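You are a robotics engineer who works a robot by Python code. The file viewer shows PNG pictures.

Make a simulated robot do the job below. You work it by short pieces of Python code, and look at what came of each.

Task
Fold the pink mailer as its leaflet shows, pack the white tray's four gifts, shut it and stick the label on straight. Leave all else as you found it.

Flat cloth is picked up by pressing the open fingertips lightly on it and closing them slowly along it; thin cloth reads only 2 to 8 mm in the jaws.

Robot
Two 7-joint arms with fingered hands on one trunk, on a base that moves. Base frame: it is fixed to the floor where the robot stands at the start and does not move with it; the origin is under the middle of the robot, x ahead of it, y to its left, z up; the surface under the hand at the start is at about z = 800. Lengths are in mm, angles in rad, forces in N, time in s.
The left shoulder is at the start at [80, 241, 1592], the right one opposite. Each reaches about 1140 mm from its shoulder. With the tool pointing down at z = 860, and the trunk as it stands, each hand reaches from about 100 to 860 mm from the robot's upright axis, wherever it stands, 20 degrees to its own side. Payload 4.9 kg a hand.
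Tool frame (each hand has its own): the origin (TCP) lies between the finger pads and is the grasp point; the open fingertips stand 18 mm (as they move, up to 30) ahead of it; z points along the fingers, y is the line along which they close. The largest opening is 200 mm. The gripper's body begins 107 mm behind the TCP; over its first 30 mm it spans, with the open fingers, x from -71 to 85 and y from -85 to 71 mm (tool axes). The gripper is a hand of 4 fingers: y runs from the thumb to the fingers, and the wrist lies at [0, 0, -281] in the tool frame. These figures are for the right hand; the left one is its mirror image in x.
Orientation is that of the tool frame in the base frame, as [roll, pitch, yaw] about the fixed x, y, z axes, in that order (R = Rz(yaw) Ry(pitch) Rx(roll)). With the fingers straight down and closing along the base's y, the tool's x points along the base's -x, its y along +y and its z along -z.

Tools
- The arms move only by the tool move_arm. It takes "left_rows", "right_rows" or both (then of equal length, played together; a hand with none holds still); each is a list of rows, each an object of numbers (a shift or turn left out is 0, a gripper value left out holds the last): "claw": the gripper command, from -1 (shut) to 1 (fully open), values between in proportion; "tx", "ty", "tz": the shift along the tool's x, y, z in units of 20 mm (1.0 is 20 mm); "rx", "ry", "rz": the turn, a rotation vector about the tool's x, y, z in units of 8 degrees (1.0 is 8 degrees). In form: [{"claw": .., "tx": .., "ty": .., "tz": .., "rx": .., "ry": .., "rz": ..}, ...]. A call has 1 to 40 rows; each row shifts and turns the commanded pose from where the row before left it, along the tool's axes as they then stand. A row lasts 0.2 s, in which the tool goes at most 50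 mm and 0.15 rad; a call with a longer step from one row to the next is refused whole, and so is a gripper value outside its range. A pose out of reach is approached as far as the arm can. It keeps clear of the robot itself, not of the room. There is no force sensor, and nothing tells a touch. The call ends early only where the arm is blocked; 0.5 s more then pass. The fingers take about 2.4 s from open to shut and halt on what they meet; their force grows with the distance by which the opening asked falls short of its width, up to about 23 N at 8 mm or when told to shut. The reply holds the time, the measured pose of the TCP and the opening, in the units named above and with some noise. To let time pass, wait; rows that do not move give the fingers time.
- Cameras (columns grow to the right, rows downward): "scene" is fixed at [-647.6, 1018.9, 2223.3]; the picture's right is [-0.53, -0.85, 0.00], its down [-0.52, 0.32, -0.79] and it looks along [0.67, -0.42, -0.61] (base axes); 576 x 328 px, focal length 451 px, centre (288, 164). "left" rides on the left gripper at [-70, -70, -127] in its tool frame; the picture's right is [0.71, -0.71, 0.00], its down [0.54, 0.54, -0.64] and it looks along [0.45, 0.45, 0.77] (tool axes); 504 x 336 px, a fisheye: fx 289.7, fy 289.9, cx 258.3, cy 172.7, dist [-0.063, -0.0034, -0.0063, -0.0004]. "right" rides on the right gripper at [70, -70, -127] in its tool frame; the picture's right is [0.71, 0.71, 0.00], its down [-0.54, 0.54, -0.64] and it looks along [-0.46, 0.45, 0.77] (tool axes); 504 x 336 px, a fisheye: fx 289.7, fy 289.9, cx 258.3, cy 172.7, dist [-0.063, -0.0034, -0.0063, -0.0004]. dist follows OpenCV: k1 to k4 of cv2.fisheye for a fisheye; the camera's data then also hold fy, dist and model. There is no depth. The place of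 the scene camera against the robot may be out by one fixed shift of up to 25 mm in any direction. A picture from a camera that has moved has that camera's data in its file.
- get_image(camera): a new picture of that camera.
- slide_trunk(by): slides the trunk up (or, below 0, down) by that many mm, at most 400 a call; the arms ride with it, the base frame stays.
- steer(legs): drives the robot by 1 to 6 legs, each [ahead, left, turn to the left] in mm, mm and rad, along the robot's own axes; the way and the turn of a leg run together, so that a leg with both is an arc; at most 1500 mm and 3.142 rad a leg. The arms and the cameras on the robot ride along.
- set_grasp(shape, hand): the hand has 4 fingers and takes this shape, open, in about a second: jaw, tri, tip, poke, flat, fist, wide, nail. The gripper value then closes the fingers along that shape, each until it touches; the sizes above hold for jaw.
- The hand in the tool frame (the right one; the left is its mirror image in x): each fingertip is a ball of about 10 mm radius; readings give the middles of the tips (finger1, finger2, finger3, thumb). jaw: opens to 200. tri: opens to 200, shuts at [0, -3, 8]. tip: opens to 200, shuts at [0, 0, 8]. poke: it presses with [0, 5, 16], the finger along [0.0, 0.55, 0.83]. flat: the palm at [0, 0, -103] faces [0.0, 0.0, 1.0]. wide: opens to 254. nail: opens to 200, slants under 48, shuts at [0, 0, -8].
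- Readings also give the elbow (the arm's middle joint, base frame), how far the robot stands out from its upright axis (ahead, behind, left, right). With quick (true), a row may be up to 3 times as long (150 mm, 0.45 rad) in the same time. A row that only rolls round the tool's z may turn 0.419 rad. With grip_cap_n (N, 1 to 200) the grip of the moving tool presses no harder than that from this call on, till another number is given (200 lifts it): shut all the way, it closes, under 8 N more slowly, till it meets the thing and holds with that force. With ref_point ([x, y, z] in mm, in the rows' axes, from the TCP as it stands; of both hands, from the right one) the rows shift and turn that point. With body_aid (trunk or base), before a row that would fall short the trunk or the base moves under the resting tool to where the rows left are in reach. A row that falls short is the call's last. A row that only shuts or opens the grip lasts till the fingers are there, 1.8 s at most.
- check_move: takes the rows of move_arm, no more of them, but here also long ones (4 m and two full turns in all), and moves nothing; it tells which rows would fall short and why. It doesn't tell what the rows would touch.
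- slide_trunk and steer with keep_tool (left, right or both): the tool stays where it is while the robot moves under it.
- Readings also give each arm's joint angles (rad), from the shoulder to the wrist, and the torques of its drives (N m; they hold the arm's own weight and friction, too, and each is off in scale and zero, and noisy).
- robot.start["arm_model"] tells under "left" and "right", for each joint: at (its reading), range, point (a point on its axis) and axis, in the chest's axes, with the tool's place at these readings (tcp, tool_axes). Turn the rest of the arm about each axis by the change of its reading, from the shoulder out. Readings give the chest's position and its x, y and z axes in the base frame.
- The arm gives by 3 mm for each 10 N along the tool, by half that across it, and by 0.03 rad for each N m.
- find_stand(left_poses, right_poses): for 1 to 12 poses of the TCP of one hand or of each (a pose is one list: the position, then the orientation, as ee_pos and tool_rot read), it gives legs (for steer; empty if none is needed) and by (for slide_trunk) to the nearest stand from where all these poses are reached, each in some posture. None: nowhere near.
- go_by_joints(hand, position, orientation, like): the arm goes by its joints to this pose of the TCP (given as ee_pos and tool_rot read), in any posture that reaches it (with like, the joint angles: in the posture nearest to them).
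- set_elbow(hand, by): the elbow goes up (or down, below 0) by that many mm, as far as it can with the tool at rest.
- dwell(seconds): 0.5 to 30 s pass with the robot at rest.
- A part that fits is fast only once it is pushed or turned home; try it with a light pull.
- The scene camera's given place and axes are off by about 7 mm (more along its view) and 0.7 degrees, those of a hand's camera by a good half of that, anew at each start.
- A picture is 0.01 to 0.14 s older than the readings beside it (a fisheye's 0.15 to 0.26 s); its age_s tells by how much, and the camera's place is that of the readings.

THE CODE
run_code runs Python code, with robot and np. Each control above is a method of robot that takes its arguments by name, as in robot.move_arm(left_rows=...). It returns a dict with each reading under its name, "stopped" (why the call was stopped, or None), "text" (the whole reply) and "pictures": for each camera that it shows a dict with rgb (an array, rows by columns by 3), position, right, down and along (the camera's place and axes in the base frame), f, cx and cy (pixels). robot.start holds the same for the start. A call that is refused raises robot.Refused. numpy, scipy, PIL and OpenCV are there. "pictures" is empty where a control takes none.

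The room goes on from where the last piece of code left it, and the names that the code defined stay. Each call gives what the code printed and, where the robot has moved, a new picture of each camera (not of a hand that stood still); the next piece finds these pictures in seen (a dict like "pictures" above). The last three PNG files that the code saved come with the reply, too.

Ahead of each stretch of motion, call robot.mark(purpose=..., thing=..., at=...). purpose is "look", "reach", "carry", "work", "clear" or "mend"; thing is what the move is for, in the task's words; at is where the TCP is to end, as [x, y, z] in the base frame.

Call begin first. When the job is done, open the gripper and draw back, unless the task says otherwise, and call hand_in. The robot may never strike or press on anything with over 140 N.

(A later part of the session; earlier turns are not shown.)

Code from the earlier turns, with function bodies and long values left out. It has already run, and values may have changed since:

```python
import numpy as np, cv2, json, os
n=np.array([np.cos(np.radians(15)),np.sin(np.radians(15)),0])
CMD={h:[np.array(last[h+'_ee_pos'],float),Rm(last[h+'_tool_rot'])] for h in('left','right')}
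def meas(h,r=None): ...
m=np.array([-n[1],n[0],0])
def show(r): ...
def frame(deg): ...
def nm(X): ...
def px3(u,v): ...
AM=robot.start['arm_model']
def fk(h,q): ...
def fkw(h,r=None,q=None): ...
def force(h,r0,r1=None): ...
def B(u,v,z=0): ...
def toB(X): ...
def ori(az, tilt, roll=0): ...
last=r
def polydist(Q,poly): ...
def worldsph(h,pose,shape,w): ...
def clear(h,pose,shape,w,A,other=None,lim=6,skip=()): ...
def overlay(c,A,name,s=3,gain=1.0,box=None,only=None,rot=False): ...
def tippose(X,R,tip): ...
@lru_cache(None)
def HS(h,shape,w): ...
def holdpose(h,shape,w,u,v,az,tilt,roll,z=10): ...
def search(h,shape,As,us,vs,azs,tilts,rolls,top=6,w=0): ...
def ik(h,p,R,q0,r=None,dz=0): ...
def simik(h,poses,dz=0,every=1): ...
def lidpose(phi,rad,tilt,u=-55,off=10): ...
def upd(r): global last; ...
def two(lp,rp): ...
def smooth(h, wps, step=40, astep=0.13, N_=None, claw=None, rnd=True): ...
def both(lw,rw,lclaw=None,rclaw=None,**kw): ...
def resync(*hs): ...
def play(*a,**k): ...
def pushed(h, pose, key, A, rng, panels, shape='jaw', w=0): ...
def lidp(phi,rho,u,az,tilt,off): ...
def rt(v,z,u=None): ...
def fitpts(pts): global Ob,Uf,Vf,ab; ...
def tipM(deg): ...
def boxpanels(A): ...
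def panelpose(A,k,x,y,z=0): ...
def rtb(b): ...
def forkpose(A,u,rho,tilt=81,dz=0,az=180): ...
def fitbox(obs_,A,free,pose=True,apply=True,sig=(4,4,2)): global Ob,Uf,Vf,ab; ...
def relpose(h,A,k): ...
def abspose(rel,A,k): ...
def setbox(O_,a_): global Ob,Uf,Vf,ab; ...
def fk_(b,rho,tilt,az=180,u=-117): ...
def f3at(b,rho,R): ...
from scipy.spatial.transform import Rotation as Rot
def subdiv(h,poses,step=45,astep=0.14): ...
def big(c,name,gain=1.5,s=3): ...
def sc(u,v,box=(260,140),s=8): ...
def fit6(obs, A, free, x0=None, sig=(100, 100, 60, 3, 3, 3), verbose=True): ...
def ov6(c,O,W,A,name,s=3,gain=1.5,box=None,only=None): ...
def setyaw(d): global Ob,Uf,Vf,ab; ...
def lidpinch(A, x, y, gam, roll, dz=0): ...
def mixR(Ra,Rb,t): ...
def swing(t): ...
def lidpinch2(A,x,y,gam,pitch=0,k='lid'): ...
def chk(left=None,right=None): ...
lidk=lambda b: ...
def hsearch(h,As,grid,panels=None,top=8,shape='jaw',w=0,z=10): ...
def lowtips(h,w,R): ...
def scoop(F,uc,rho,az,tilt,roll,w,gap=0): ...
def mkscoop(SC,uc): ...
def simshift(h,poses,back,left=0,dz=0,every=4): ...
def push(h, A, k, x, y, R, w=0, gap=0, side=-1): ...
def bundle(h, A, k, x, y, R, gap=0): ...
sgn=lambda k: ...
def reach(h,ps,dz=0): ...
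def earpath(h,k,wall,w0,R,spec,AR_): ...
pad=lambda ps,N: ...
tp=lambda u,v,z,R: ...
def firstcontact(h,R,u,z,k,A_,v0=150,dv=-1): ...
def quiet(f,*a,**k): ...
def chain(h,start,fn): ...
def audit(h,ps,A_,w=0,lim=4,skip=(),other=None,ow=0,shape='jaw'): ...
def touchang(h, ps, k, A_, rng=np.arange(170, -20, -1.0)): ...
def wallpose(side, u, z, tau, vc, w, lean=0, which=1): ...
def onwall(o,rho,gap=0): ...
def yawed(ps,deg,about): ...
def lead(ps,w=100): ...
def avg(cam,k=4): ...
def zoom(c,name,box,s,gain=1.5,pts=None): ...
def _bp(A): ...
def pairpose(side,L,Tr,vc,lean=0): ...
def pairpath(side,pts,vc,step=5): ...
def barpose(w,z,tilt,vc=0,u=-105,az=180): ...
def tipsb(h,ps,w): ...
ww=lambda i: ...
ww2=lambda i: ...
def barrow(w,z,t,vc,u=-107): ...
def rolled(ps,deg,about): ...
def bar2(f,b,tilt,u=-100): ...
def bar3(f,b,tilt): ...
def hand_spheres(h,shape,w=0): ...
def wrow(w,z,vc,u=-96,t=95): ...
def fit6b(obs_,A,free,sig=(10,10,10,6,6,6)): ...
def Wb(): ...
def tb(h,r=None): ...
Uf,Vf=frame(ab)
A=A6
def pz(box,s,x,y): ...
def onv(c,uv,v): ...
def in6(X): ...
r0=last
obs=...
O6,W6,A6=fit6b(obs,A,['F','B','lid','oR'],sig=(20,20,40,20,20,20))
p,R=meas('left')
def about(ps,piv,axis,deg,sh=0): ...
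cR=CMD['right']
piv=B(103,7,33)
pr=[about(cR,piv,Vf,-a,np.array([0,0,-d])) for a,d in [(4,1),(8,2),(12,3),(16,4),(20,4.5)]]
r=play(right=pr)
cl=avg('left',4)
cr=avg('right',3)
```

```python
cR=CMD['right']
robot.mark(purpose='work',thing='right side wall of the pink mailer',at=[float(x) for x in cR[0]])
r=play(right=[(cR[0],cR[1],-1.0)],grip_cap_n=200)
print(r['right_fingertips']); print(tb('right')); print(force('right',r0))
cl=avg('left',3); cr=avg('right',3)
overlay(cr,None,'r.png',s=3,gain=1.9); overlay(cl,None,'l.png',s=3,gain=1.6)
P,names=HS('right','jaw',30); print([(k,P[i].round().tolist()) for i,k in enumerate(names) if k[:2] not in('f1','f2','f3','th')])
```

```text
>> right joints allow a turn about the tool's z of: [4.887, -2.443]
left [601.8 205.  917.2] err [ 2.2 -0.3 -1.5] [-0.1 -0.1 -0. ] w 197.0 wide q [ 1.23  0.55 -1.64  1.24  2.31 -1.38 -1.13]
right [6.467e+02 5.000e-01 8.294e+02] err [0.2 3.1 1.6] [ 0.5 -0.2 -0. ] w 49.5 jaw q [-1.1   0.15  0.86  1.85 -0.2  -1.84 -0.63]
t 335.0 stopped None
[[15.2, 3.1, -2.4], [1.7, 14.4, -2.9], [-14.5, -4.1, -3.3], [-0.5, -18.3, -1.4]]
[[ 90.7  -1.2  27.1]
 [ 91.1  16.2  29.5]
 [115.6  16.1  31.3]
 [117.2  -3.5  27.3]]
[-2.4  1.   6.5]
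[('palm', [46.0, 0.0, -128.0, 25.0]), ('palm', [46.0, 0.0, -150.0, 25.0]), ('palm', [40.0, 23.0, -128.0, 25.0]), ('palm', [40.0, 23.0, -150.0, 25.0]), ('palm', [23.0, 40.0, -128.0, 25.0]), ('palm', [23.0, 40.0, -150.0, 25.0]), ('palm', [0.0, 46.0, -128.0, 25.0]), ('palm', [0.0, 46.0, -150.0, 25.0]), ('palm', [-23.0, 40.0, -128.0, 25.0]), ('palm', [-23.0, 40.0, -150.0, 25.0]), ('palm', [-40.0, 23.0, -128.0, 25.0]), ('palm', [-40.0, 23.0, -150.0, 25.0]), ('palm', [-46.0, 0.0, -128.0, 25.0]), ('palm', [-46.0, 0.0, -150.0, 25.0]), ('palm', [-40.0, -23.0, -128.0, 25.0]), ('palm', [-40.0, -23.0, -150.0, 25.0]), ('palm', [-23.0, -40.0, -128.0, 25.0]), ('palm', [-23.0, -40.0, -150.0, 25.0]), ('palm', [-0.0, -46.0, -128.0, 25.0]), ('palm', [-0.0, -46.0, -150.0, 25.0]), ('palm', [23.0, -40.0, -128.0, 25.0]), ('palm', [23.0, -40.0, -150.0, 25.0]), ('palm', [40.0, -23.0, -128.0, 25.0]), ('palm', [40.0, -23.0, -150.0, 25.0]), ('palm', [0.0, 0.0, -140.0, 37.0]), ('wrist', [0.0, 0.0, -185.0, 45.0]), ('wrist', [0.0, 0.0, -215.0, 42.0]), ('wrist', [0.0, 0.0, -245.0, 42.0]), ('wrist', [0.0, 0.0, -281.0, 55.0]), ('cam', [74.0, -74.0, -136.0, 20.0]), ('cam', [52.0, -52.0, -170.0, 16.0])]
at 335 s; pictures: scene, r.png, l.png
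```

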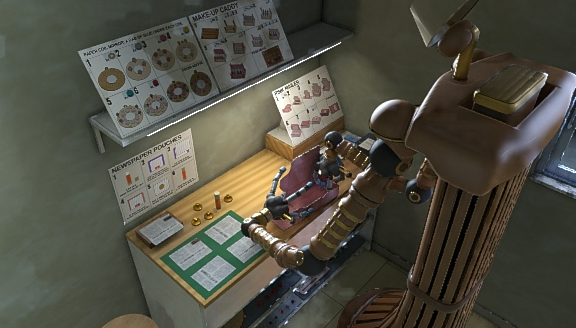

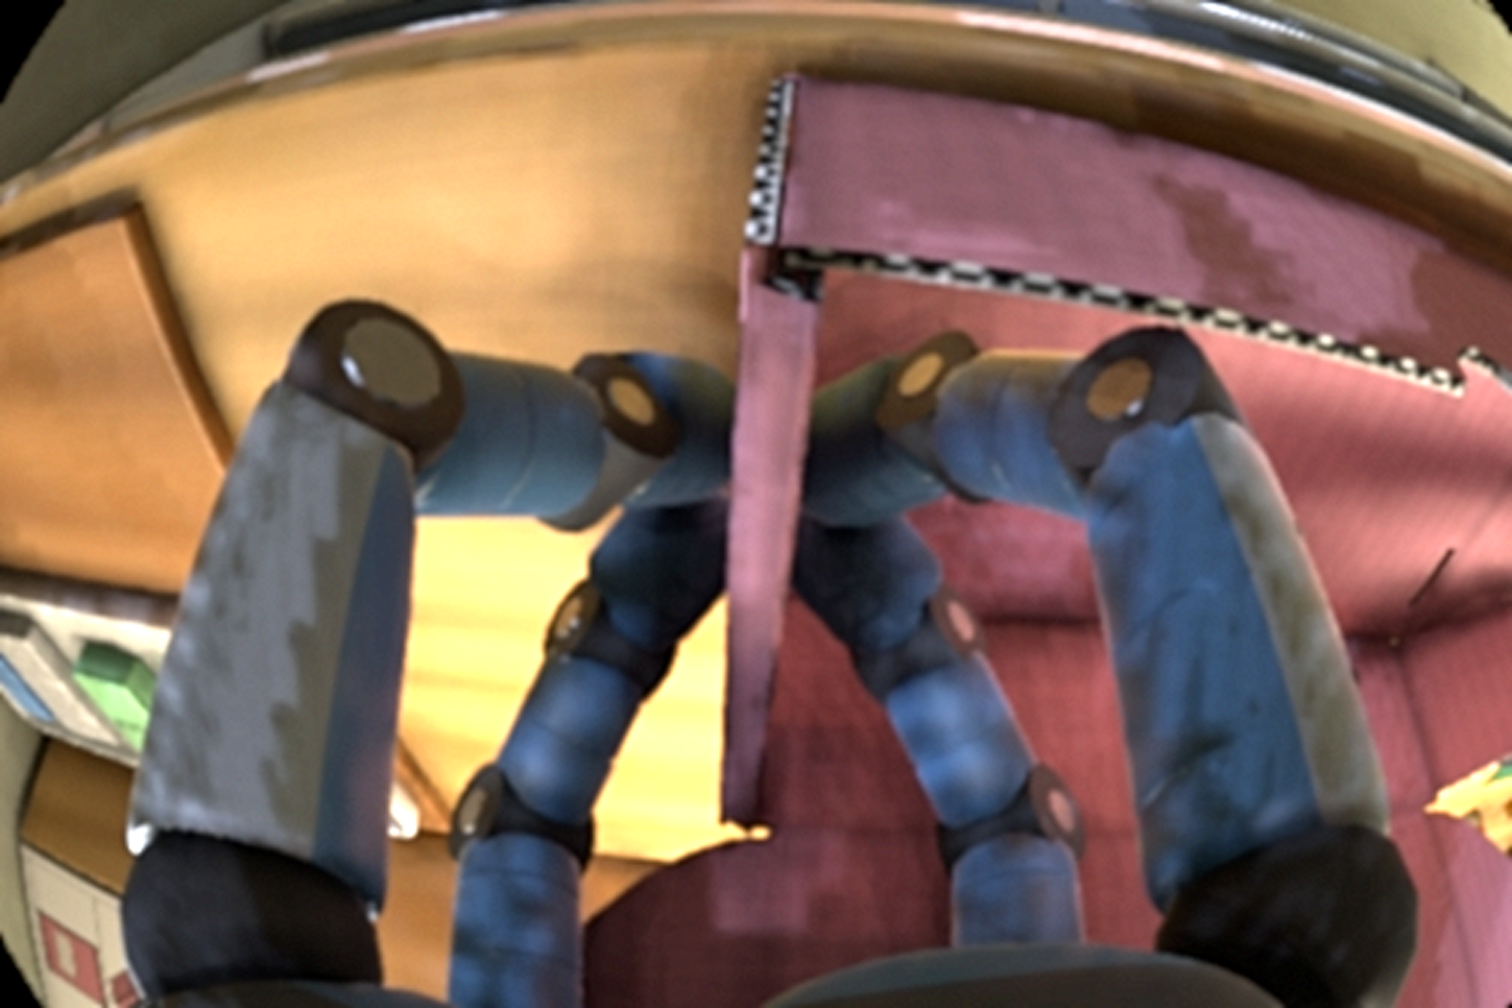

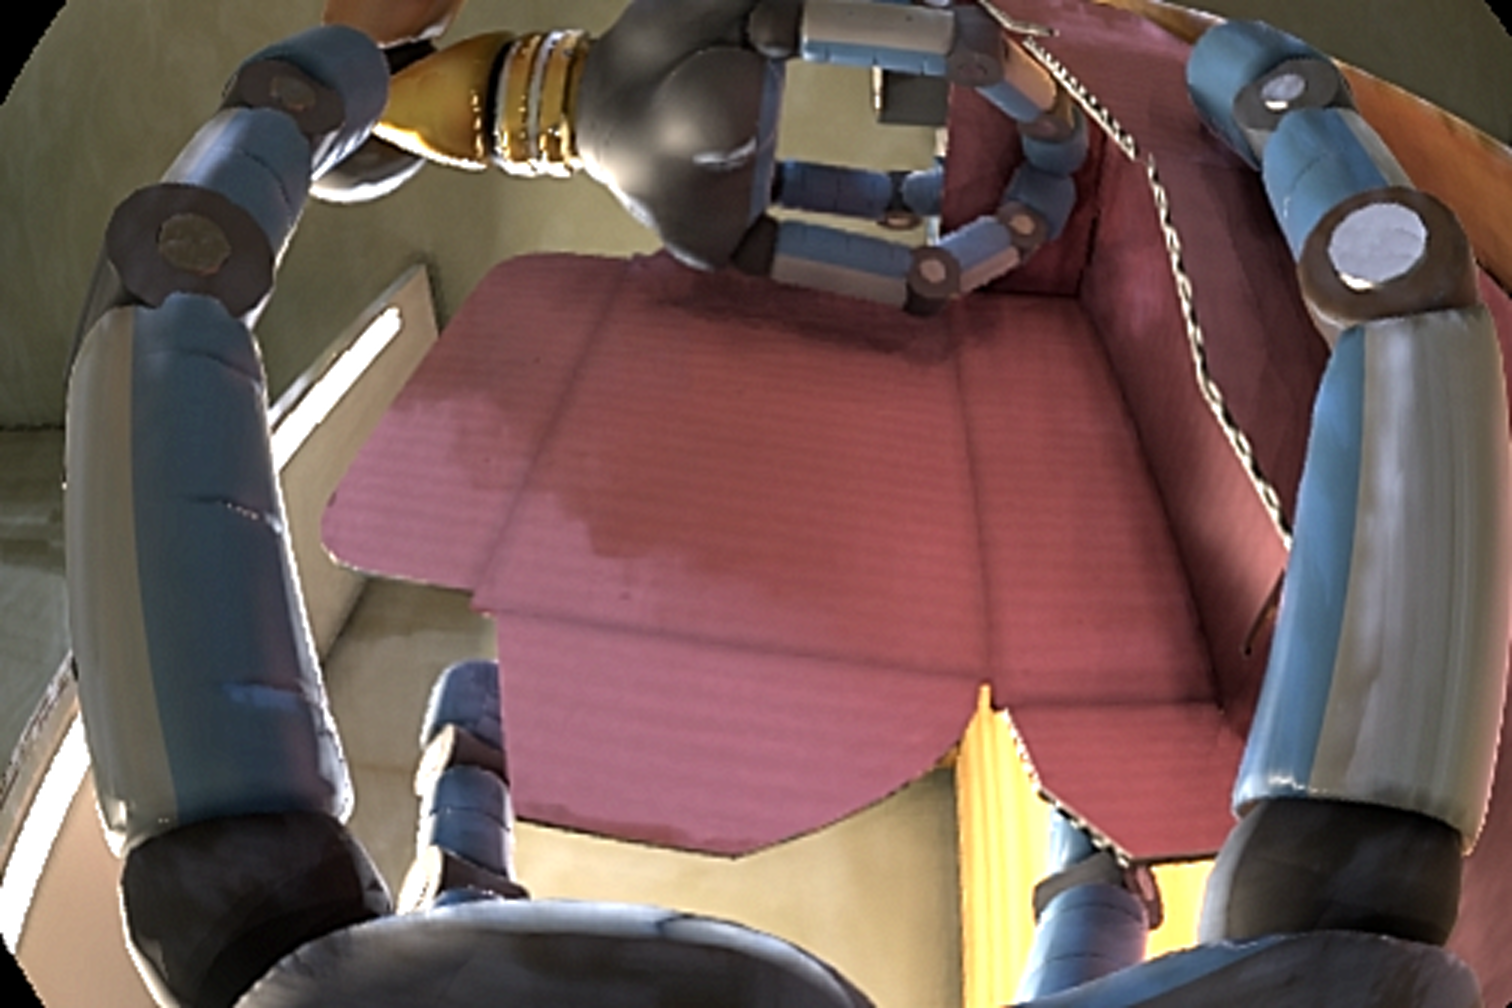

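```python
obs=[(cr,('oR',68,0),(793,76)),(cr,('oR',68,62.5),(762,243)),(cr,('oR',-68,62.5),(733,822)),(cr,('base',-102.4,21.5),(1450,550)),(cr,('base',-102.4,49),(1411,604)),(cr,('lid',-98.5,0),(1425,810)),(cr,('B',-106,0),(1394,642)),(cr,('F',-106,63.5),(790,262)),
     (cl,('lid',-98.5,0),(986,684)),(cl,('lid',-98.5,130),(472,607)),(cl,('B',106,0),(1082,298)),(cl,('B',-106,0),(1220,706)),(cl,('F',106,63.5),(1145,158)),(cl,('base',-102.4,49),(1246,655))]
O6,W6,A6=fit6b(obs,A,['F','B','lid','oR'],sig=(20,20,10,10,10,10))
Ob=np.array([O6[0],O6[1],803.]); ab=np.degrees(np.arctan2(W6[1,1],W6[0,1])); Uf,Vf=frame(ab); A=A6; A['sR']=66; A['iR']=115
print(nm(Ob),ab, tb('right'))
print('strip end', onv(cr,px3(765,285),-64).round(1), onv(cr,px3(818,300),-64).round(1))
def armsph(h,q=None):
    pts=fkw(h)[2] if q is None else q
    S,E,W_=pts[1],pts[3],pts[5]
    return np.r_[np.linspace(S,E,12),np.linspace(E,W_,12)],np.r_[np.full(12,62.),np.linspace(62,50,12)]
def actual(h):
    # spheres of the hand with measured fingertips folded in (distal part shifted)
    p,R=meas(h); w=last[h+'_grip_width']; P,names=HS(h,'jaw',int(round(w))); P=P.copy(); tips=np.array(last[h+'_fingertips'])
    for k,f in enumerate(['f1','f2','f3','th']):
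        idx=[i for i,n_ in enumerate(names) if n_.startswith(f) and n_[2:] in('m','d','tip')]
        d=tips[k]-P[idx[-1],:3]
        for j,i in enumerate(idx): P[i,:3]+=d*(j+1)/len(idx)
    return p+P[:,:3]@R.T,P[:,3],names
Yr,rr,nr=actual('right'); Ya,ra=armsph('right')
def handgap(h,ps,w,Y,r2,n2=None):
    X,rad,names=worldsph(h,ps,'jaw',w); D=np.linalg.norm(X[:,None]-Y[None],axis=-1)-rad[:,None]-r2[None]; i,j=np.unravel_index(D.argmin(),D.shape)
    return round(D[i,j]),names[i],(n2[j] if n2 else j)
def presspose(h,X,az,tilt,roll,w,dirn):
    R=ori(az,tilt,roll); P,names=HS(h,'jaw',w); ti=[i for i,k in enumerate(names) if k.endswith('tip')]
    k=max(ti,key=lambda i:(R@P[i,:3])@dirn); return tippose(X,R,P[k,:3])
Xp=B(103,-59,77)
for az in (195,205,215,230,245):
  for tilt in (80,90):
    for roll in (0,90):
      for w in (200,):
        ps=presspose('left',Xp,az,tilt,roll,w,Vf*np.cos(np.radians(az-180))-Uf*np.sin(np.radians(az-180)))
        print(az,tilt,roll,w,handgap('left',ps,w,Yr,rr,nr),handgap('left',ps,w,Ya,ra),[c for c in clear('left',ps,'jaw',w,A,lim=8) if 'tip' not in c[1]][:3],reach('left',ps))
```

```text
d [-3.6  3.4  0.2  0.3 -0.  -0.3] {'F': 91.1, 'B': 88.5, 'lid': 9.0, 'oR': 92.0} rms 1.4 [-2.1, -1.4, 1.1, -1.4, -1.0, 0.0, 0.6, -2.1, -0.5, -0.7, -0.1, -1.8, -2.0, -1.6, -0.5, -1.2, -0.7, 1.7, -2.1, 0.4, -0.8, 2.0, -0.8, 1.9, -2.9, 0.6, -1.3, 0.8]
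[625. -60. 803.] 11.913143931533794 [[ 94.3  -4.1  27.1]
 [ 94.6  13.4  29.5]
 [119.1  13.3  31.3]
 [120.8  -6.2  27.3]]
strip end [107.6 -64.   66.3] [102.3 -64.   68.2]
195 80 0 200 (-2, 'f3m', 'f1p') (10, 'f2m', np.int64(19)) [('sR', 'f3d', 0), ('iR', 'f3d', 1), ('F', 'f3d', 4)] 576
195 80 90 200 (-2, 'f2m', 'f1p') (10, 'f1m', np.int64(19)) [('sR', 'f2d', 0), ('iR', 'f2d', 1), ('F', 'f2d', 4)] 576
195 90 0 200 (-2, 'f3m', 'f1p') (15, 'f2d', np.int64(19)) [('sR', 'f3d', -1), ('F', 'f3m', 0), ('iR', 'f3d', 0)] 620
195 90 90 200 (-2, 'f2m', 'f1p') (15, 'f1d', np.int64(19)) [('sR', 'f2d', -1), ('F', 'f2m', 0), ('iR', 'f2d', 0)] 620
205 80 0 200 (2, 'f3m', 'f1p') (12, 'f2m', np.int64(19)) [('sR', 'f3d', 0), ('iR', 'f3d', 1), ('F', 'f3d', 4)] 565
205 80 90 200 (2, 'f2m', 'f1p') (12, 'f1m', np.int64(19)) [('sR', 'f2d', 0), ('iR', 'f2d', 1), ('F', 'f2d', 4)] 565
205 90 0 200 (2, 'f3m', 'f1p') (12, 'f2m', np.int64(18)) [('sR', 'f3d', -1), ('iR', 'f3d', 0), ('F', 'f3d', 1)] 609
205 90 90 200 (2, 'f2m', 'f1p') (12, 'f1m', np.int64(18)) [('sR', 'f2d', -1), ('iR', 'f2d', 0), ('F', 'f2d', 1)] 609
215 80 0 200 (7, 'f3m', 'f1p') (16, 'f2m', np.int64(18)) [('sR', 'f3d', 0), ('iR', 'f3d', 1), ('F', 'f3d', 4)] 561
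215 80 90 200 (7, 'f2m', 'f1p') (6, 'cam', np.int64(16)) [('sR', 'f2d', 0), ('iR', 'f2d', 1), ('F', 'f2d', 4)] 561
215 90 0 200 (6, 'f3m', 'f1p') (13, 'f2m', np.int64(18)) [('sR', 'f3d', -1), ('iR', 'f3d', 0), ('F', 'f3d', 1)] 605
215 90 90 200 (6, 'f2m', 'f1p') (13, 'f1m', np.int64(18)) [('sR', 'f2d', -1), ('iR', 'f2d', 0), ('F', 'f2d', 1)] 605
230 80 0 200 (13, 'f3m', 'f1p') (21, 'f2p', np.int64(18)) [('sR', 'f3d', 0), ('iR', 'f3d', 1), ('F', 'f3d', 3)] 573
230 80 90 200 (13, 'f2m', 'f1p') (-17, 'cam', np.int64(16)) [('sR', 'f2d', 0), ('iR', 'f2d', 1), ('F', 'f2d', 3)] 573
230 90 0 200 (13, 'f3m', 'f1p') (23, 'f2m', np.int64(18)) [('sR', 'f3d', -1), ('iR', 'f3d', 0), ('F', 'f3d', 1)] 616
230 90 90 200 (13, 'f2m', 'f1p') (2, 'cam', np.int64(15)) [('sR', 'f2d', -1), ('iR', 'f2d', 0), ('F', 'f2d', 1)] 616
245 80 0 200 (19, 'f3d', 'f1p') (13, 'palm', np.int64(16)) [('sR', 'f3d', 0), ('iR', 'f3d', 1), ('F', 'f3d', 3)] 604
245 80 90 200 (19, 'f2d', 'f1p') (1, 'cam', np.int64(15)) [('sR', 'f2d', 0), ('iR', 'f2d', 1), ('F', 'f2d', 3)] 604
245 90 0 200 (19, 'f3d', 'f1p') (36, 'palm', np.int64(16)) [('sR', 'f3d', -1), ('iR', 'f3d', 0), ('F', 'f3d', 2)] 645
245 90 90 200 (19, 'f2d', 'f1p') (17, 'cam', np.int64(15)) [('sR', 'f2d', -1), ('iR', 'f2d', 0), ('F', 'f2d', 2)] 645
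at 335 s; pictures: none, as the robot has not moved
```

```python
def dirn(az): return Vf*np.cos(np.radians(az-180))-Uf*np.sin(np.radians(az-180))
PP=presspose('left',B(103,-59,83),220,86,0,200,dirn(220))
ax=PP[1][:,2]
cL=CMD['left']
w1=(cL[0]-Uf*55+[0,0,4.],cL[1]); w2=(cL[0]-Uf*105+[0,0,15.]-Vf*12,cL[1])
w3=(B(-185,-120,140),ori(198,90,25))
w4=(B(-70,-205,112),ori(212,87,5))
w5=(PP[0]-ax*95+[0,0,6.],PP[1])
pl=smooth('left',[w1,w2,w3,w4,w5,PP],step=42,astep=0.13)
print(len(pl))
q=last['left_joint angles']
for i,ps in enumerate(pl):
    w=254 if i<4 else 200
    q,e,ea,pts=ik('left',ps[0],ps[1],q)
    Xa,rad=armsph('left',pts); Dm=(np.linalg.norm(Xa[:,None]-Ya[None],axis=-1)-rad[:,None]-ra[None]).min()
    print(i,toB(ps[0]).round(),clear('left',ps,'wide',w,A,lim=8)[:3],handgap('left',ps,w,Yr,rr,nr),handgap('left',ps,w,Ya,ra)[:2],round(Dm),q.round(1),round(e))
print(chk(pl,None)[:200])
```

```text
16
0 [-145.    3.  118.] [] (184, 'thtip', 'f1p') (213, 'f1tip') 352 [ 1.3  0.6 -1.6  1.2  2.3 -1.4 -1.1] 0
1 [-190.   -2.  126.] [] (228, 'thtip', 'f1p') (255, 'f1tip') 352 [ 1.3  0.6 -1.6  1.2  2.4 -1.5 -1.1] 0
2 [-210.  -19.  132.] [] (247, 'thtip', 'f1p') (271, 'f1tip') 352 [ 1.4  0.6 -1.7  1.3  2.3 -1.5 -1.1] 0
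3 [-207.  -50.  136.] [] (249, 'thtip', 'f1p') (266, 'f1tip') 352 [ 1.6  0.6 -1.8  1.4  2.2 -1.4 -1.2] 0
4 [-199.  -85.  139.] [] (228, 'thtip', 'f1p') (243, 'f1tip') 352 [ 1.9  0.6 -2.   1.6  2.2 -1.3 -1.2] 0
5 [-187. -116.  140.] [] (225, 'thtip', 'f1p') (230, 'f1tip') 352 [ 1.9  0.8 -2.2  1.7  2.4 -1.1 -1.5] 0
6 [-167. -144.  137.] [] (214, 'f2tip', 'palm') (210, 'f1tip') 352 [ 1.9  0.9 -2.4  1.8  2.6 -0.9 -1.8] 0
7 [-134. -173.  127.] [] (197, 'f2tip', 'palm') (183, 'f1tip') 352 [ 1.9  1.  -2.5  1.9  2.7 -0.7 -2.1] 0
8 [ -96. -196.  117.] [] (179, 'f2tip', 'palm') (152, 'f1tip') 352 [ 1.9  1.  -2.6  2.   2.9 -0.5 -2.4] 54
9 [ -57. -207.  110.] [] (157, 'f3tip', 'f1p') (124, 'f1tip') 352 [ 1.9  0.9 -2.6  2.   2.9 -0.4 -2.5] 94
10 [ -15. -213.  106.] [] (124, 'f3tip', 'f1p') (85, 'f2tip') 334 [ 1.9  0.9 -2.6  2.1  2.9 -0.3 -2.6] 130
11 [  29. -214.  103.] [] (91, 'f3tip', 'f1p') (45, 'f2tip') 293 [ 1.9  0.8 -2.6  2.1  2.9 -0.2 -2.8] 165
12 [  71. -213.   99.] [] (64, 'f3tip', 'f1p') (11, 'f2tip') 252 [ 1.9  0.7 -2.6  2.1  2.9 -0.2 -2.9] 197
13 [ 105. -206.   95.] [] (45, 'f3tip', 'f1p') (-7, 'f2tip') 218 [ 1.9  0.6 -2.6  2.1  2.9 -0.1 -3. ] 218
14 [ 138. -183.   89.] [] (21, 'f3tip', 'f1p') (-8, 'f2m') 194 [ 1.9  0.6 -2.6  2.   2.9 -0.1 -2.9] 218
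15 [ 168. -148.   84.] [('sR', 'f3tip', 5), ('sR', 'f3d', 5), ('iR', 'f3d', 6)] (9, 'f3m', 'f1p') (12, 'f2m') 173 [ 1.9  0.5 -2.6  2.   2.9 -0.1 -2.9] 204
left hand would fall short: row 9, 10, 11, 12, 13, 14 (row 9: joint 1, 3 at its end (1 is at the shoulder); short by 35.0 mm and 0.087 rad; another posture of the arm reaches the last pose; with body_
at 335 s; pictures: scene
```

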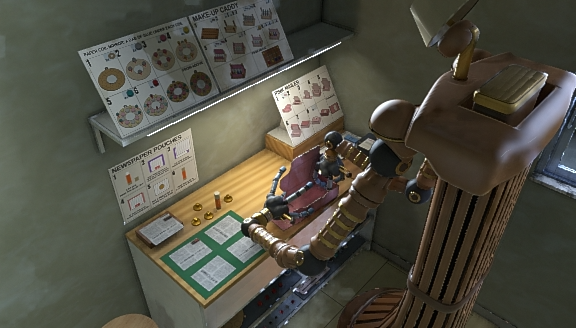

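```python
print(np.round(AM['left']['range'],2).tolist()); print(np.round(AM['right']['range'],2).tolist())
print(np.round(AM['left']['axis'],2).tolist()); print(np.round(AM['left']['point'],0).tolist(), AM['left']['at'])
print(chk(pl,None))
rng=np.random.default_rng(0)
def postures(h,ps,dz=0,N=40):
    rg=np.array(AM[h]['range']); out=[]
    for _ in range(N):
        q,e,ea,pts=ik(h,ps[0],ps[1],rg[:,0]+rng.random(7)*(rg[:,1]-rg[:,0]),dz=dz)
        if e<1 and ea<0.5: out.append((q,pts))
    return out
for q,pts in sorted(postures('left',PP),key=lambda t:(np.sign(t[0][5]),t[0][2])): print(q.round(2),nm(pts[3]).round())
```

```text
[[-1.87, 1.87], [-1.15, 2.16], [-2.57, 2.57], [0.03, 2.57], [-2.86, 2.86], [-2.01, 2.01], [-3.0, 3.0]]
[[-1.87, 1.87], [-1.15, 2.16], [-2.57, 2.57], [0.03, 2.57], [-2.86, 2.86], [-2.01, 2.01], [-3.0, 3.0]]
[[-0.0, -0.0, 1.0], [0.24, -0.97, 0.0], [-0.28, -0.07, 0.96], [0.32, -0.95, 0.03], [-0.86, -0.3, -0.42], [0.33, -0.94, 0.0], [-0.01, -0.0, 1.0]]
[[73.0, 240.0, 111.0], [74.0, 240.0, 1.0], [112.0, 250.0, -128.0], [238.0, 284.0, -415.0], [368.0, 329.0, -397.0], [608.0, 414.0, -279.0], [608.0, 414.0, -349.0]] [0.24417, 0.29287, 0.08692, 1.70903, -0.02653, -1.9977, 1.23238]
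left hand would fall short: row 9, 10, 11, 12, 13, 14 (row 9: joint 1, 3 at its end (1 is at the shoulder); short by 35.0 mm and 0.087 rad; another posture of the arm reaches the last pose; with body_aid the robot looks for a place from which the rows are in reach)
left fingertips at the last pose, as now bent (base frame): [[450.0, -180.0, 885.0], [522.0, -101.0, 993.0], [584.0, -9.0, 886.0], [510.0, -92.0, 776.0]]
[ 1.17 -1.   -0.51  1.86  1.04 -1.47 -2.15] [   9. -156. 1166.]
[ 1.31 -1.07 -0.47  1.86  0.94 -1.59 -2.23] [  52. -185. 1189.]
[-0.48 -0.47 -0.18  1.86  1.84 -0.27 -1.96] [ -18.  253. 1019.]
[ 1.   -0.92 -0.54  1.86 -2.    1.32  1.08] [ -34. -111. 1138.]
[ 1.19 -1.01 -0.5   1.86 -2.12  1.49  0.98] [  14. -160. 1169.]
[-0.26 -0.5  -0.29  1.86 -1.44  0.39  1.26] [ -43.  217. 1024.]
[-0.65 -0.46 -0.09  1.86 -1.13  0.2   1.07] [1.000e+00 2.770e+02 1.017e+03]
[-0.81 -0.46 -0.01  1.86 -0.82  0.14  0.81] [  22.  298. 1017.]
[-1.02 -0.46  0.1   1.86  0.08  0.1  -0.03] [  52.  322. 1018.]
[-1.77 -0.57  0.45  1.86  1.49  0.44 -1.18] [ 193.  383. 1040.]
at 335 s; pictures: scene
```

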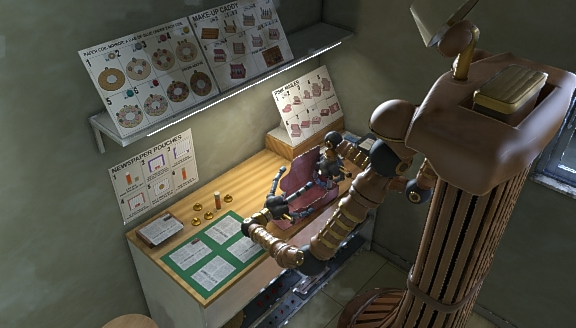

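```python
def jac(h,q):
    P_,R_,pts,axs=fk(h,q); return np.r_[np.cross(axs,P_-pts).T/300,axs.T]
def swivel(h,ps,q,step=0.08,N=60,sign=1):
    out=[]; prev=None; rg=np.array(AM[h]['range'])
    for i in range(N):
        nv=np.linalg.svd(jac(h,q))[2][-1]
        if prev is None: nv=nv*np.sign(nv[0])*sign
        elif nv@prev<0: nv=-nv
        prev=nv; q,e,ea,pts=ik(h,ps[0],ps[1],q+nv*step)
        out.append((q.copy(),pts))
        if e>1 or (np.minimum(q-rg[:,0],rg[:,1]-q)<0.01).any(): break
    return out
sw=swivel('left',CMD['left'],np.array(last['left_joint angles']),sign=-1)
for q,pts in sw[::3]: print(q.round(2),nm(pts[3]).round())
```

```text
[ 1.24  0.58 -1.69  1.26  2.36 -1.35 -1.14] [ 251.  396. 1060.]
[ 1.21  0.68 -1.81  1.26  2.51 -1.28 -1.22] [ 267.  421. 1082.]
[ 1.17  0.77 -1.91  1.26  2.67 -1.23 -1.31] [ 287.  441. 1105.]
[ 1.12  0.85 -2.01  1.26  2.83 -1.19 -1.41] [ 309.  456. 1129.]
at 335 s; pictures: none, as the robot has not moved
```

```python
sw=swivel('left',CMD['left'],np.array(last['left_joint angles']),sign=1,N=120)
for q,pts in sw[::4]: print(q.round(2),nm(pts[3]).round())
```

```text
[ 1.25  0.52 -1.61  1.26  2.26 -1.4  -1.09] [ 242.  376. 1048.]
[ 1.23  0.4  -1.41  1.26  2.08 -1.51 -1.02] [ 231.  336. 1027.]
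[ 1.15  0.3  -1.19  1.26  1.93 -1.61 -0.97] [ 228.  298. 1014.]
[ 1.01  0.23 -0.94  1.26  1.83 -1.69 -0.95] [ 228.  270. 1007.]
[ 0.84  0.19 -0.69  1.26  1.76 -1.75 -0.93] [ 231.  249. 1004.]
[ 0.65  0.17 -0.45  1.26  1.7  -1.79 -0.93] [ 233.  234. 1002.]
[ 0.45  0.16 -0.2   1.26  1.65 -1.83 -0.92] [ 236.  221. 1001.]
[ 0.25  0.16  0.04  1.26  1.61 -1.86 -0.92] [ 240.  209. 1001.]
[ 0.05  0.16  0.28  1.26  1.56 -1.9  -0.92] [ 243.  197. 1002.]
[-0.14  0.18  0.53  1.26  1.51 -1.93 -0.92] [ 248.  184. 1003.]
[-0.33  0.2   0.78  1.26  1.45 -1.98 -0.93] [ 255.  168. 1005.]
at 335 s; pictures: none, as the robot has not moved
```

```python
def build(PP):
    ax=PP[1][:,2]
    w1=(cL[0]-Uf*55+[0,0,4.],cL[1]); w2=(cL[0]-Uf*103+[0,0,12.]-Vf*15,cL[1])
    w3=(B(-175,-115,132),ori(196,90,25))
    w4=(B(-60,-175,95),ori(210,90,5))
    w5=(PP[0]-Uf*75-Vf*28+[0,0,0.],PP[1])
    return smooth('left',[w1,w2,w3,w4,w5,PP],step=42,astep=0.13)
PP=presspose('left',B(103,-59,83),218,91,0,200,dirn(218))
pl=build(PP)
q=sw[22][0]
for i,ps in enumerate(pl):
    w=254 if i<4 else 200
    q,e,ea,pts=ik('left',ps[0],ps[1],q)
    Xa,rad=armsph('left',pts); Dm=(np.linalg.norm(Xa[:,None]-Ya[None],axis=-1)-rad[:,None]-ra[None]).min()
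    print(i,toB(ps[0]).round(),clear('left',ps,'wide',w,A,lim=8)[:3],handgap('left',ps,w,Yr,rr,nr),handgap('left',ps,w,Ya,ra)[:2],round(Dm),q.round(1),round(e),nm(pts[3]).round())
```

```text
0 [-145.    3.  118.] [] (184, 'thtip', 'f1p') (213, 'f1tip') 332 [ 0.6  0.2 -0.3  1.2  1.7 -1.9 -0.9] 0 [ 246.  241. 1006.]
1 [-189.   -3.  124.] [] (227, 'thtip', 'f1p') (254, 'f1tip') 342 [ 0.6  0.2 -0.3  1.2  1.7 -2.  -0.9] 0 [ 253.  256. 1010.]
2 [-207.  -23.  129.] [] (247, 'thtip', 'f1p') (271, 'f1tip') 341 [ 0.7  0.2 -0.3  1.3  1.6 -2.  -0.9] 0 [ 234.  251. 1005.]
3 [-203.  -55.  130.] [] (248, 'thtip', 'f1p') (265, 'f1tip') 324 [ 0.7  0.1 -0.2  1.4  1.6 -2.  -1. ] 0 [193. 223. 993.]
4 [-192.  -89.  132.] [] (223, 'f2tip', 'palm') (240, 'f1tip') 300 [ 0.8 -0.  -0.2  1.6  1.6 -2.  -1.1] 0 [151. 188. 988.]
5 [-175. -115.  132.] [] (212, 'f2tip', 'palm') (223, 'f1tip') 272 [ 0.8 -0.2 -0.2  1.7  1.5 -2.  -1.2] 0 [116. 153. 988.]
6 [-150. -135.  125.] [] (194, 'f2tip', 'palm') (200, 'f1tip') 246 [ 0.8 -0.3 -0.2  1.8  1.5 -1.9 -1.3] 0 [ 80. 117. 995.]
7 [-114. -156.  111.] [] (170, 'f2tip', 'palm') (173, 'f1tip') 224 [ 0.8 -0.4 -0.2  1.8  1.5 -1.8 -1.5] 0 [  44.   78. 1008.]
8 [ -74. -171.   98.] [] (148, 'f2tip', 'palm') (145, 'f2tip') 211 [ 0.8 -0.5 -0.2  1.9  1.4 -1.8 -1.6] 0 [  10.   42. 1027.]
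9 [ -35. -179.   92.] [] (124, 'f3tip', 'f1p') (112, 'f2tip') 202 [ 0.8 -0.6 -0.2  1.9  1.4 -1.7 -1.8] 0 [ -13.   14. 1045.]
10 [   6. -182.   87.] [] (89, 'f3tip', 'f1p') (76, 'f2tip') 190 [ 0.8 -0.7 -0.3  1.9  1.4 -1.6 -1.9] 0 [ -30.   -9. 1063.]
11 [  48. -182.   84.] [] (54, 'f3tip', 'f1p') (43, 'f2tip') 172 [ 0.8 -0.7 -0.3  1.9  1.4 -1.5 -1.9] 0 [ -43.  -31. 1081.]
12 [  88. -179.   83.] [] (24, 'f3tip', 'f1p') (19, 'f2tip') 149 [ 0.9 -0.8 -0.4  1.9  1.4 -1.4 -2. ] 0 [ -51.  -51. 1098.]
13 [ 126. -169.   83.] [] (3, 'f3tip', 'f1p') (7, 'f2d') 125 [ 0.9 -0.8 -0.5  1.8  1.3 -1.4 -2.1] 0 [ -50.  -62. 1105.]
14 [ 164. -151.   83.] [('sR', 'f3tip', 5), ('sR', 'f3d', 5), ('iR', 'f3d', 6)] (8, 'f3m', 'f1p') (10, 'f2m') 98 [ 0.9 -0.8 -0.5  1.8  1.3 -1.3 -2.1] 0 [ -41.  -72. 1107.]
at 335 s; pictures: none, as the robot has not moved
```

```python
def fkb(h,q):
    Cx=np.array(last['chest axes']).T; cp=np.array(last['chest position']); P_,R_,pts,axs=fk(h,q)
    off=fkw(h)[0]-np.array(last[h+'_ee_pos'])
    return cp+Cx@P_-off,Cx@R_,cp+pts@Cx.T
w1=(cL[0]-Uf*55+[0,0,6.],cL[1]); w2=(cL[0]-Uf*110+[0,0,25.]-Vf*10,cL[1])
qs=ik('left',*w2,ik('left',*w1,last['left_joint angles'])[0])[0]; print(qs.round(2))
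w4=(B(-50,-200,115),PP[1])
for q0 in ([-0.5,-0.45,-0.2,1.9,1.8,-0.5,-1.9],[-0.1,-0.45,-0.4,1.9,1.6,-0.8,-1.9]):
    qe,e,ea,pts=ik('left',*w4,q0); print('end',qe.round(2),e,nm(pts[3]).round())
    for f in np.linspace(0,1,11):
        p,R,pts=fkb('left',qs+(qe-qs)*f); X,rad,names=worldsph('left',(p,R),'jaw',200)
        print('  ',toB(p).round(),'lowest',round((X[:,2]-rad).min()-803),clear('left',(p,R),'jaw',200,A,lim=25)[:3],handgap('left',(p,R),200,Yr,rr,nr)[0],nm(pts[3]).round())
```

```text
[ 1.34  0.65 -1.62  1.22  2.36 -1.53 -1.1 ]
end [-0.37 -0.74  0.22  1.99  2.03 -0.84 -2.  ] 0.0002193790692818772 [-116.  290. 1078.]
   [-213.   -8.  141.] lowest 50 [] 231 [ 237.  431. 1078.]
   [-111.   29.  196.] lowest 80 [] 109 [ 259.  368. 1048.]
   [-28.  41. 246.] lowest 95 [('dL', 'palm', -20), ('dL', 'wrist', 11), ('lid', 'palm', 12)] 4 [ 261.  304. 1024.]
   [ 34.  37. 284.] lowest 102 [('lid', 'palm', -24), ('tuck', 'palm', -21), ('dL', 'palm', -14)] -29 [ 242.  244. 1006.]
   [ 75.  22. 303.] lowest 98 [('tuck', 'palm', -26), ('lid', 'palm', -6), ('tuck', 'f3p', 0)] -43 [206. 195. 994.]
   [ 98.  -2. 300.] lowest 86 [('tuck', 'f3p', -12), ('tuck', 'palm', 12), ('tuck', 'f3m', 18)] -38 [154. 162. 988.]
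   [104. -33. 277.] lowest 68 [('tuck', 'f3m', -13), ('tuck', 'f3p', 4), ('tuck', 'f3d', 6)] -32 [ 94. 147. 990.]
   [ 93. -72. 238.] lowest 50 [('tuck', 'f3tip', 10), ('tuck', 'f3d', 12), ('lid', 'f3tip', 19)] -13 [  30.  153. 1000.]
   [  65. -116.  192.] lowest 38 [] 3 [ -30.  181. 1018.]
   [  16. -161.  148.] lowest 25 [] 73 [ -81.  228. 1044.]
   [ -50. -200.  115.] lowest -7 [] 156 [-116.  290. 1078.]
end [-0.01 -0.7   0.12  1.99  1.82 -1.08 -1.89] 0.0005458412376838101 [-124.  190. 1067.]
   [-213.   -8.  141.] lowest 50 [] 231 [ 237.  431. 1078.]
   [-127.   22.  189.] lowest 79 [] 128 [ 253.  374. 1049.]
   [-57.  35. 234.] lowest 94 [('dL', 'palm', -8), ('dL', 'f3p', 16)] 39 [ 253.  315. 1025.]
   [ -6.  35. 268.] lowest 103 [('dL', 'palm', -23), ('lid', 'palm', -12), ('tuck', 'palm', -6)] -24 [ 238.  259. 1007.]
   [ 29.  25. 287.] lowest 102 [('tuck', 'palm', -23), ('lid', 'palm', -14), ('dL', 'palm', -11)] -27 [208. 209. 995.]
   [ 48.   8. 288.] lowest 93 [('tuck', 'f3p', -14), ('tuck', 'palm', -1), ('lid', 'palm', 9)] -34 [164. 170. 989.]
   [ 55. -17. 272.] lowest 78 [('tuck', 'f3p', -13), ('tuck', 'f3m', -4), ('lid', 'f3p', 19)] -34 [112. 142. 989.]
   [ 50. -51. 241.] lowest 62 [('tuck', 'f3d', -12), ('tuck', 'f3tip', -8), ('tuck', 'f3m', -3)] -27 [ 52. 130. 997.]
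   [ 32. -94. 199.] lowest 49 [] 16 [ -10.  134. 1013.]
   [  -1. -145.  155.] lowest 32 [] 68 [ -70.  154. 1036.]
   [ -50. -200.  115.] lowest -7 [] 156 [-124.  190. 1067.]
at 335 s; pictures: none, as the robot has not moved
```

```python
def ikn(h,ps,q,dz=0,dn=0,dm=0,it=25):
    # IK with null-space push away from the joint limits
    rg=np.array(AM[h]['range']); mid=rg.mean(1); half=(rg[:,1]-rg[:,0])/2; sh=n*dn+m*dm
    q,e,ea,pts=ik(h,ps[0]-sh,ps[1],q,dz=dz)
    for _ in range(it):
        nv=np.linalg.svd(jac(h,q))[2][-1]; x=(q-mid)/half; g=(x**7/half)@nv
        if abs(g)<1e-3: break
        q,e,ea,pts=ik(h,ps[0]-sh,ps[1],q-nv*np.clip(g*0.5,-.05,.05),dz=dz)
    return q,e,ea,pts+sh
for dz,dn in [(0,0),(100,0),(200,0),(0,-100),(100,-100),(0,-200)]:
    q=np.array(last['left_joint angles']); worst=0
    for i,ps in enumerate(pl[4:]):
        q,e,ea,pts=ikn('left',ps,q,dz,dn,it=12); worst=max(worst,e)
    print(dz,dn,q.round(2),round(worst),nm(pts[3]).round())
print([reach('left',p) for p in pl], reach('right',CMD['right']))
```

```text
0 0 [ 1.87  0.47 -2.57  1.88  2.86 -0.2  -2.97] 190 [ 104.  353. 1022.]
100 0 [ 1.87  0.39 -2.57  1.55  2.86 -0.42 -3.  ] 178 [ 114.  320. 1110.]
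200 0 [ 1.87  0.24 -2.57  1.08  2.86 -0.71 -3.  ] 135 [ 134.  255. 1193.]
0 -100 [ 1.75  0.36 -2.57  1.68  2.86 -0.24 -2.69] 70 [  34.  308. 1006.]
100 -100 [ 1.77  0.25 -2.57  1.34  2.86 -0.48 -2.77] 62 [  40.  259. 1094.]
0 -200 [ 0.94 -0.25 -1.07  1.51  1.54 -0.82 -1.84] 0 [-93.  85. 998.]
[760, 766, 749, 710, 670, 635, 608, 591, 581, 575, 573, 576, 582, 591, 605] 592
at 335 s; pictures: none, as the robot has not moved
```

```python
robot.mark(purpose='reach',thing='top of the right side wall',at=[float(x) for x in PP[0]])
r=robot.set_elbow(hand='left',by=-60); upd(r); show(r); print(r['left_elbow'])
print(chk(pl,None)[:400])
```

```text
left [601.7 205.1 916.9] err [ 2.1 -0.2 -1.8] [ 0.   0.  -0.1] w 197.0 wide q [ 1.03  0.26 -0.99  1.24  1.86 -1.67 -0.96]
right [6.468e+02 4.000e-01 8.293e+02] err [0.3 3.  1.5] [ 0.5 -0.2 -0. ] w 48.8 jaw q [-1.1   0.15  0.86  1.85 -0.2  -1.84 -0.63]
t 336.6 stopped None
[152.6, 329.0, 1007.2]
left hand would fall short: row 14, 15 (row 14: the arm would meet the other arm; short by 27.0 mm and 0.0 rad; another posture of the arm reaches the last pose; with body_aid the robot looks for a place from which the rows are in reach)
left fingertips at the last pose, as now bent (base frame): [[444.0, -175.0, 885.0], [511.0, -93.0, 993.0], [584.0, -9.0, 886.0], [514.0, -96.0, 776.0]]
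at 337 s; pictures: scene
```

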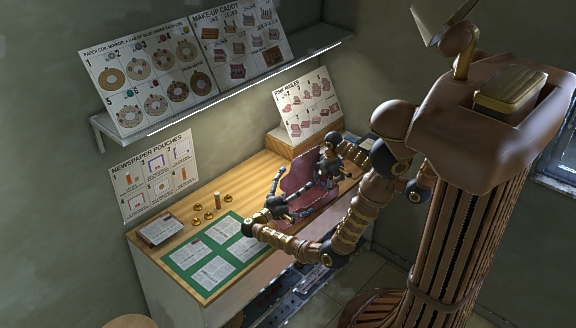

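```python
import re
def short(txt):
    l=txt.split('\n')[0]; return re.sub(r'; (another|with body).*','',l)[:150]
def trial(az,tilt,roll,w,X=None,dv=None):
    PP=presspose('left',B(103,-59,80) if X is None else X,az,tilt,roll,w,dirn(az) if dv is None else dv)
    ax=PP[1][:,2]
    w1=(cL[0]-Uf*55+[0,0,4.],cL[1]); w2=(cL[0]-Uf*103+[0,0,12.]-Vf*15,cL[1])
    w3=(B(-175,-115,132),mixR(cL[1],PP[1],0.45))
    w5=(PP[0]-Uf*75-Vf*28,PP[1]); w4=((w3[0]+w5[0])/2-Vf*25,mixR(cL[1],PP[1],0.85))
    pl=smooth('left',[w1,w2,w3,w4,w5,PP],step=42,astep=0.13); pl[3]=pl[3]+(w/127-1,)
    return PP,pl
for az,tilt,roll,w in [(218,91,0,200),(205,91,0,200),(235,91,0,200),(250,91,0,200),(218,100,0,200),(218,91,0,140),(235,91,0,120),(250,85,0,80),(218,91,-15,200),(218,91,15,200),(195,91,0,200),(218,91,0,254)]:
    PPt,plt_=trial(az,tilt,roll,w)
    print(az,tilt,roll,w,len(plt_),handgap('left',PPt,w,Yr,rr,nr),handgap('left',PPt,w,Ya,ra)[:2],short(chk(plt_,None)))
```

```text
218 91 0 200 15 (8, 'f3m', 'f1p') (12, 'f2m') left hand would fall short: row 15 (row 15: the arm would meet the other arm; short by 33.0 mm and 0.0 rad
205 91 0 200 14 (2, 'f3m', 'f1p') (10, 'f2m') left hand would fall short: row 10, 11, 12, 13 (row 10: joint 1, 3 at its end (1 is at the shoulder); short by 42.0 mm and 0.052 rad
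235 91 0 200 16 (16, 'f3d', 'f1p') (24, 'f2m') left hand would fall short: row 14, 15, 16 (row 14: the arm would meet the other arm; short by 17.0 mm and 0.017 rad
250 91 0 200 18 (20, 'f3d', 'f1p') (34, 'palm') left hand would fall short: row 14, 15, 16, 17, 18 (row 14: the arm would meet the other arm; short by 24.0 mm and 0.035 rad
218 100 0 200 15 (8, 'f3m', 'f1p') (12, 'f2m') left hand would fall short: row 15 (row 15: the arm would meet the other arm; short by 40.0 mm and 0.0 rad
218 91 0 140 15 (-2, 'f3m', 'f1p') (33, 'f2m') every row is in reach
235 91 0 120 16 (5, 'f3m', 'f1p') (32, 'f2p') left hand would fall short: row 15, 16 (row 15: the arm would meet the other arm; short by 26.0 mm and 0.0 rad
250 85 0 80 17 (-3, 'f2m', 'cam') (36, 'palm') left hand would fall short: row 14, 15, 16, 17 (row 14: the arm would meet the other arm; short by 45.0 mm and 0.07 rad
218 91 -15 200 16 (8, 'f3m', 'f1p') (37, 'f2m') every row is in reach
218 91 15 200 14 (8, 'f3m', 'f1p') (-5, 'f2m') left hand would fall short: row 13, 14 (row 13: the arm would meet the other arm; short by 30.0 mm and 0.0 rad; the last pose is in reach with the tru
195 91 0 200 14 (-2, 'f3m', 'f1p') (12, 'f2d') left hand would fall short: row 12 (row 12: joint 3 at its end (1 is at the shoulder); short by 38.0 mm and 0.035 rad; the last pose is in reach with 
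218 91 0 254 16 (19, 'f3d', 'f1p') (-5, 'f2m') left hand would fall short: row 14, 15, 16 (row 14: the arm would meet the other arm; short by 25.0 mm and 0.017 rad
at 337 s; pictures: scene
```

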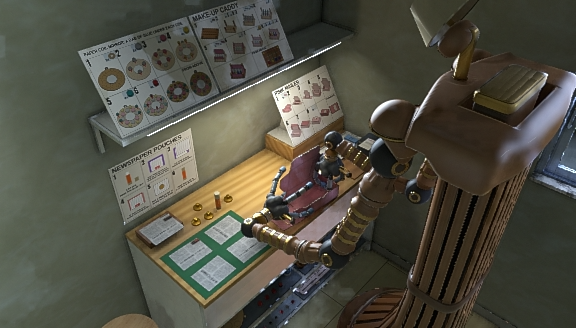

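```python
PP,pl=trial(219,90,-17,200,X=B(103,-60,85))
for i,ps in enumerate(pl):
    w=254 if i<4 else 200
    print(i,toB(ps[0]).round(),clear('left',ps,'wide',w,A,lim=10)[:3],handgap('left',ps,w,Yr,rr,nr),handgap('left',ps,w,Ya,ra)[:2])
dn=[(PP[0]+[0,0,-d],PP[1]) for d in (5,10,15,20)]
print(short(chk(pl+dn,None)))
```

```text
0 [-146.    3.  118.] [] (185, 'thtip', 'f1p') (214, 'f1tip')
1 [-191.   -4.  125.] [] (229, 'thtip', 'f1p') (257, 'f1tip')
2 [-208.  -23.  129.] [] (247, 'thtip', 'f1p') (271, 'f1tip')
3 [-206.  -48.  130.] [] (250, 'thtip', 'f1p') (267, 'f1tip')
4 [-199.  -75.  131.] [] (227, 'f2tip', 'palm') (246, 'f1tip')
5 [-188.  -99.  132.] [] (219, 'f2tip', 'palm') (234, 'f2tip')
6 [-174. -116.  132.] [] (209, 'f2tip', 'palm') (220, 'f1tip')
7 [-149. -132.  127.] [] (190, 'f2tip', 'palm') (198, 'f2tip')
8 [-114. -148.  116.] [] (167, 'f2tip', 'palm') (167, 'f2tip')
9 [ -75. -162.  102.] [] (143, 'f2tip', 'palm') (132, 'f2tip')
10 [ -36. -171.   90.] [] (119, 'f2tip', 'cam') (100, 'f2tip')
11 [   3. -176.   75.] [] (86, 'f2tip', 'cam') (72, 'f2tip')
12 [  44. -177.   60.] [] (58, 'f3tip', 'f1p') (50, 'f2tip')
13 [  85. -175.   53.] [] (27, 'f3tip', 'f1p') (38, 'f2tip')
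14 [ 124. -166.   53.] [] (4, 'f3tip', 'f1p') (30, 'f2m')
15 [ 163. -147.   53.] [('sR', 'f3tip', 7), ('sR', 'f3d', 7), ('iR', 'f3d', 8)] (9, 'f3m', 'f1p') (37, 'f2m')
every row is in reach
at 337 s; pictures: scene
```

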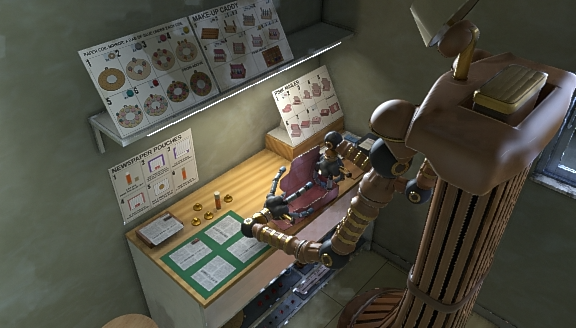

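```python
w1=(cL[0]-Uf*55+[0,0,4.],cL[1]); w2=(cL[0]-Uf*103+[0,0,12.]-Vf*8,cL[1])
robot.mark(purpose='reach',thing='top of the right side wall',at=[float(x) for x in PP[0]])
r=play(left=[(cL[0],cL[1],1.0)]+smooth('left',[w1,w2],step=40))
print(tb('right'))
cr=avg('right',3); cl=avg('left',3)
overlay(cr,A,'r.png',s=3,gain=1.9); overlay(cl,A,'l.png',s=3,gain=1.6)
```

```text
>> left joints allow a turn about the tool's z of: [1.92, -4.014]
left [571.7 302.8 928.7] err [ 1.2 -1.7 -2. ] [ 0.  -0.   0.1] w 253.5 wide q [ 1.09  0.33 -0.92  1.18  1.88 -1.83 -0.96]
right [ 6.474e+02 -8.000e-01  8.298e+02] err [0.9 1.8 2. ] [ 0.4 -0.2  0.1] w 42.8 jaw q [-1.1   0.15  0.86  1.85 -0.2  -1.85 -0.64]
t 339.1 stopped None
[[ 96.1  -3.9  27.1]
 [ 96.4  11.9  28.8]
 [120.7  14.9  29.6]
 [120.8  -4.7  26.4]]
at 339 s; pictures: scene, right, left, r.png, l.png
```

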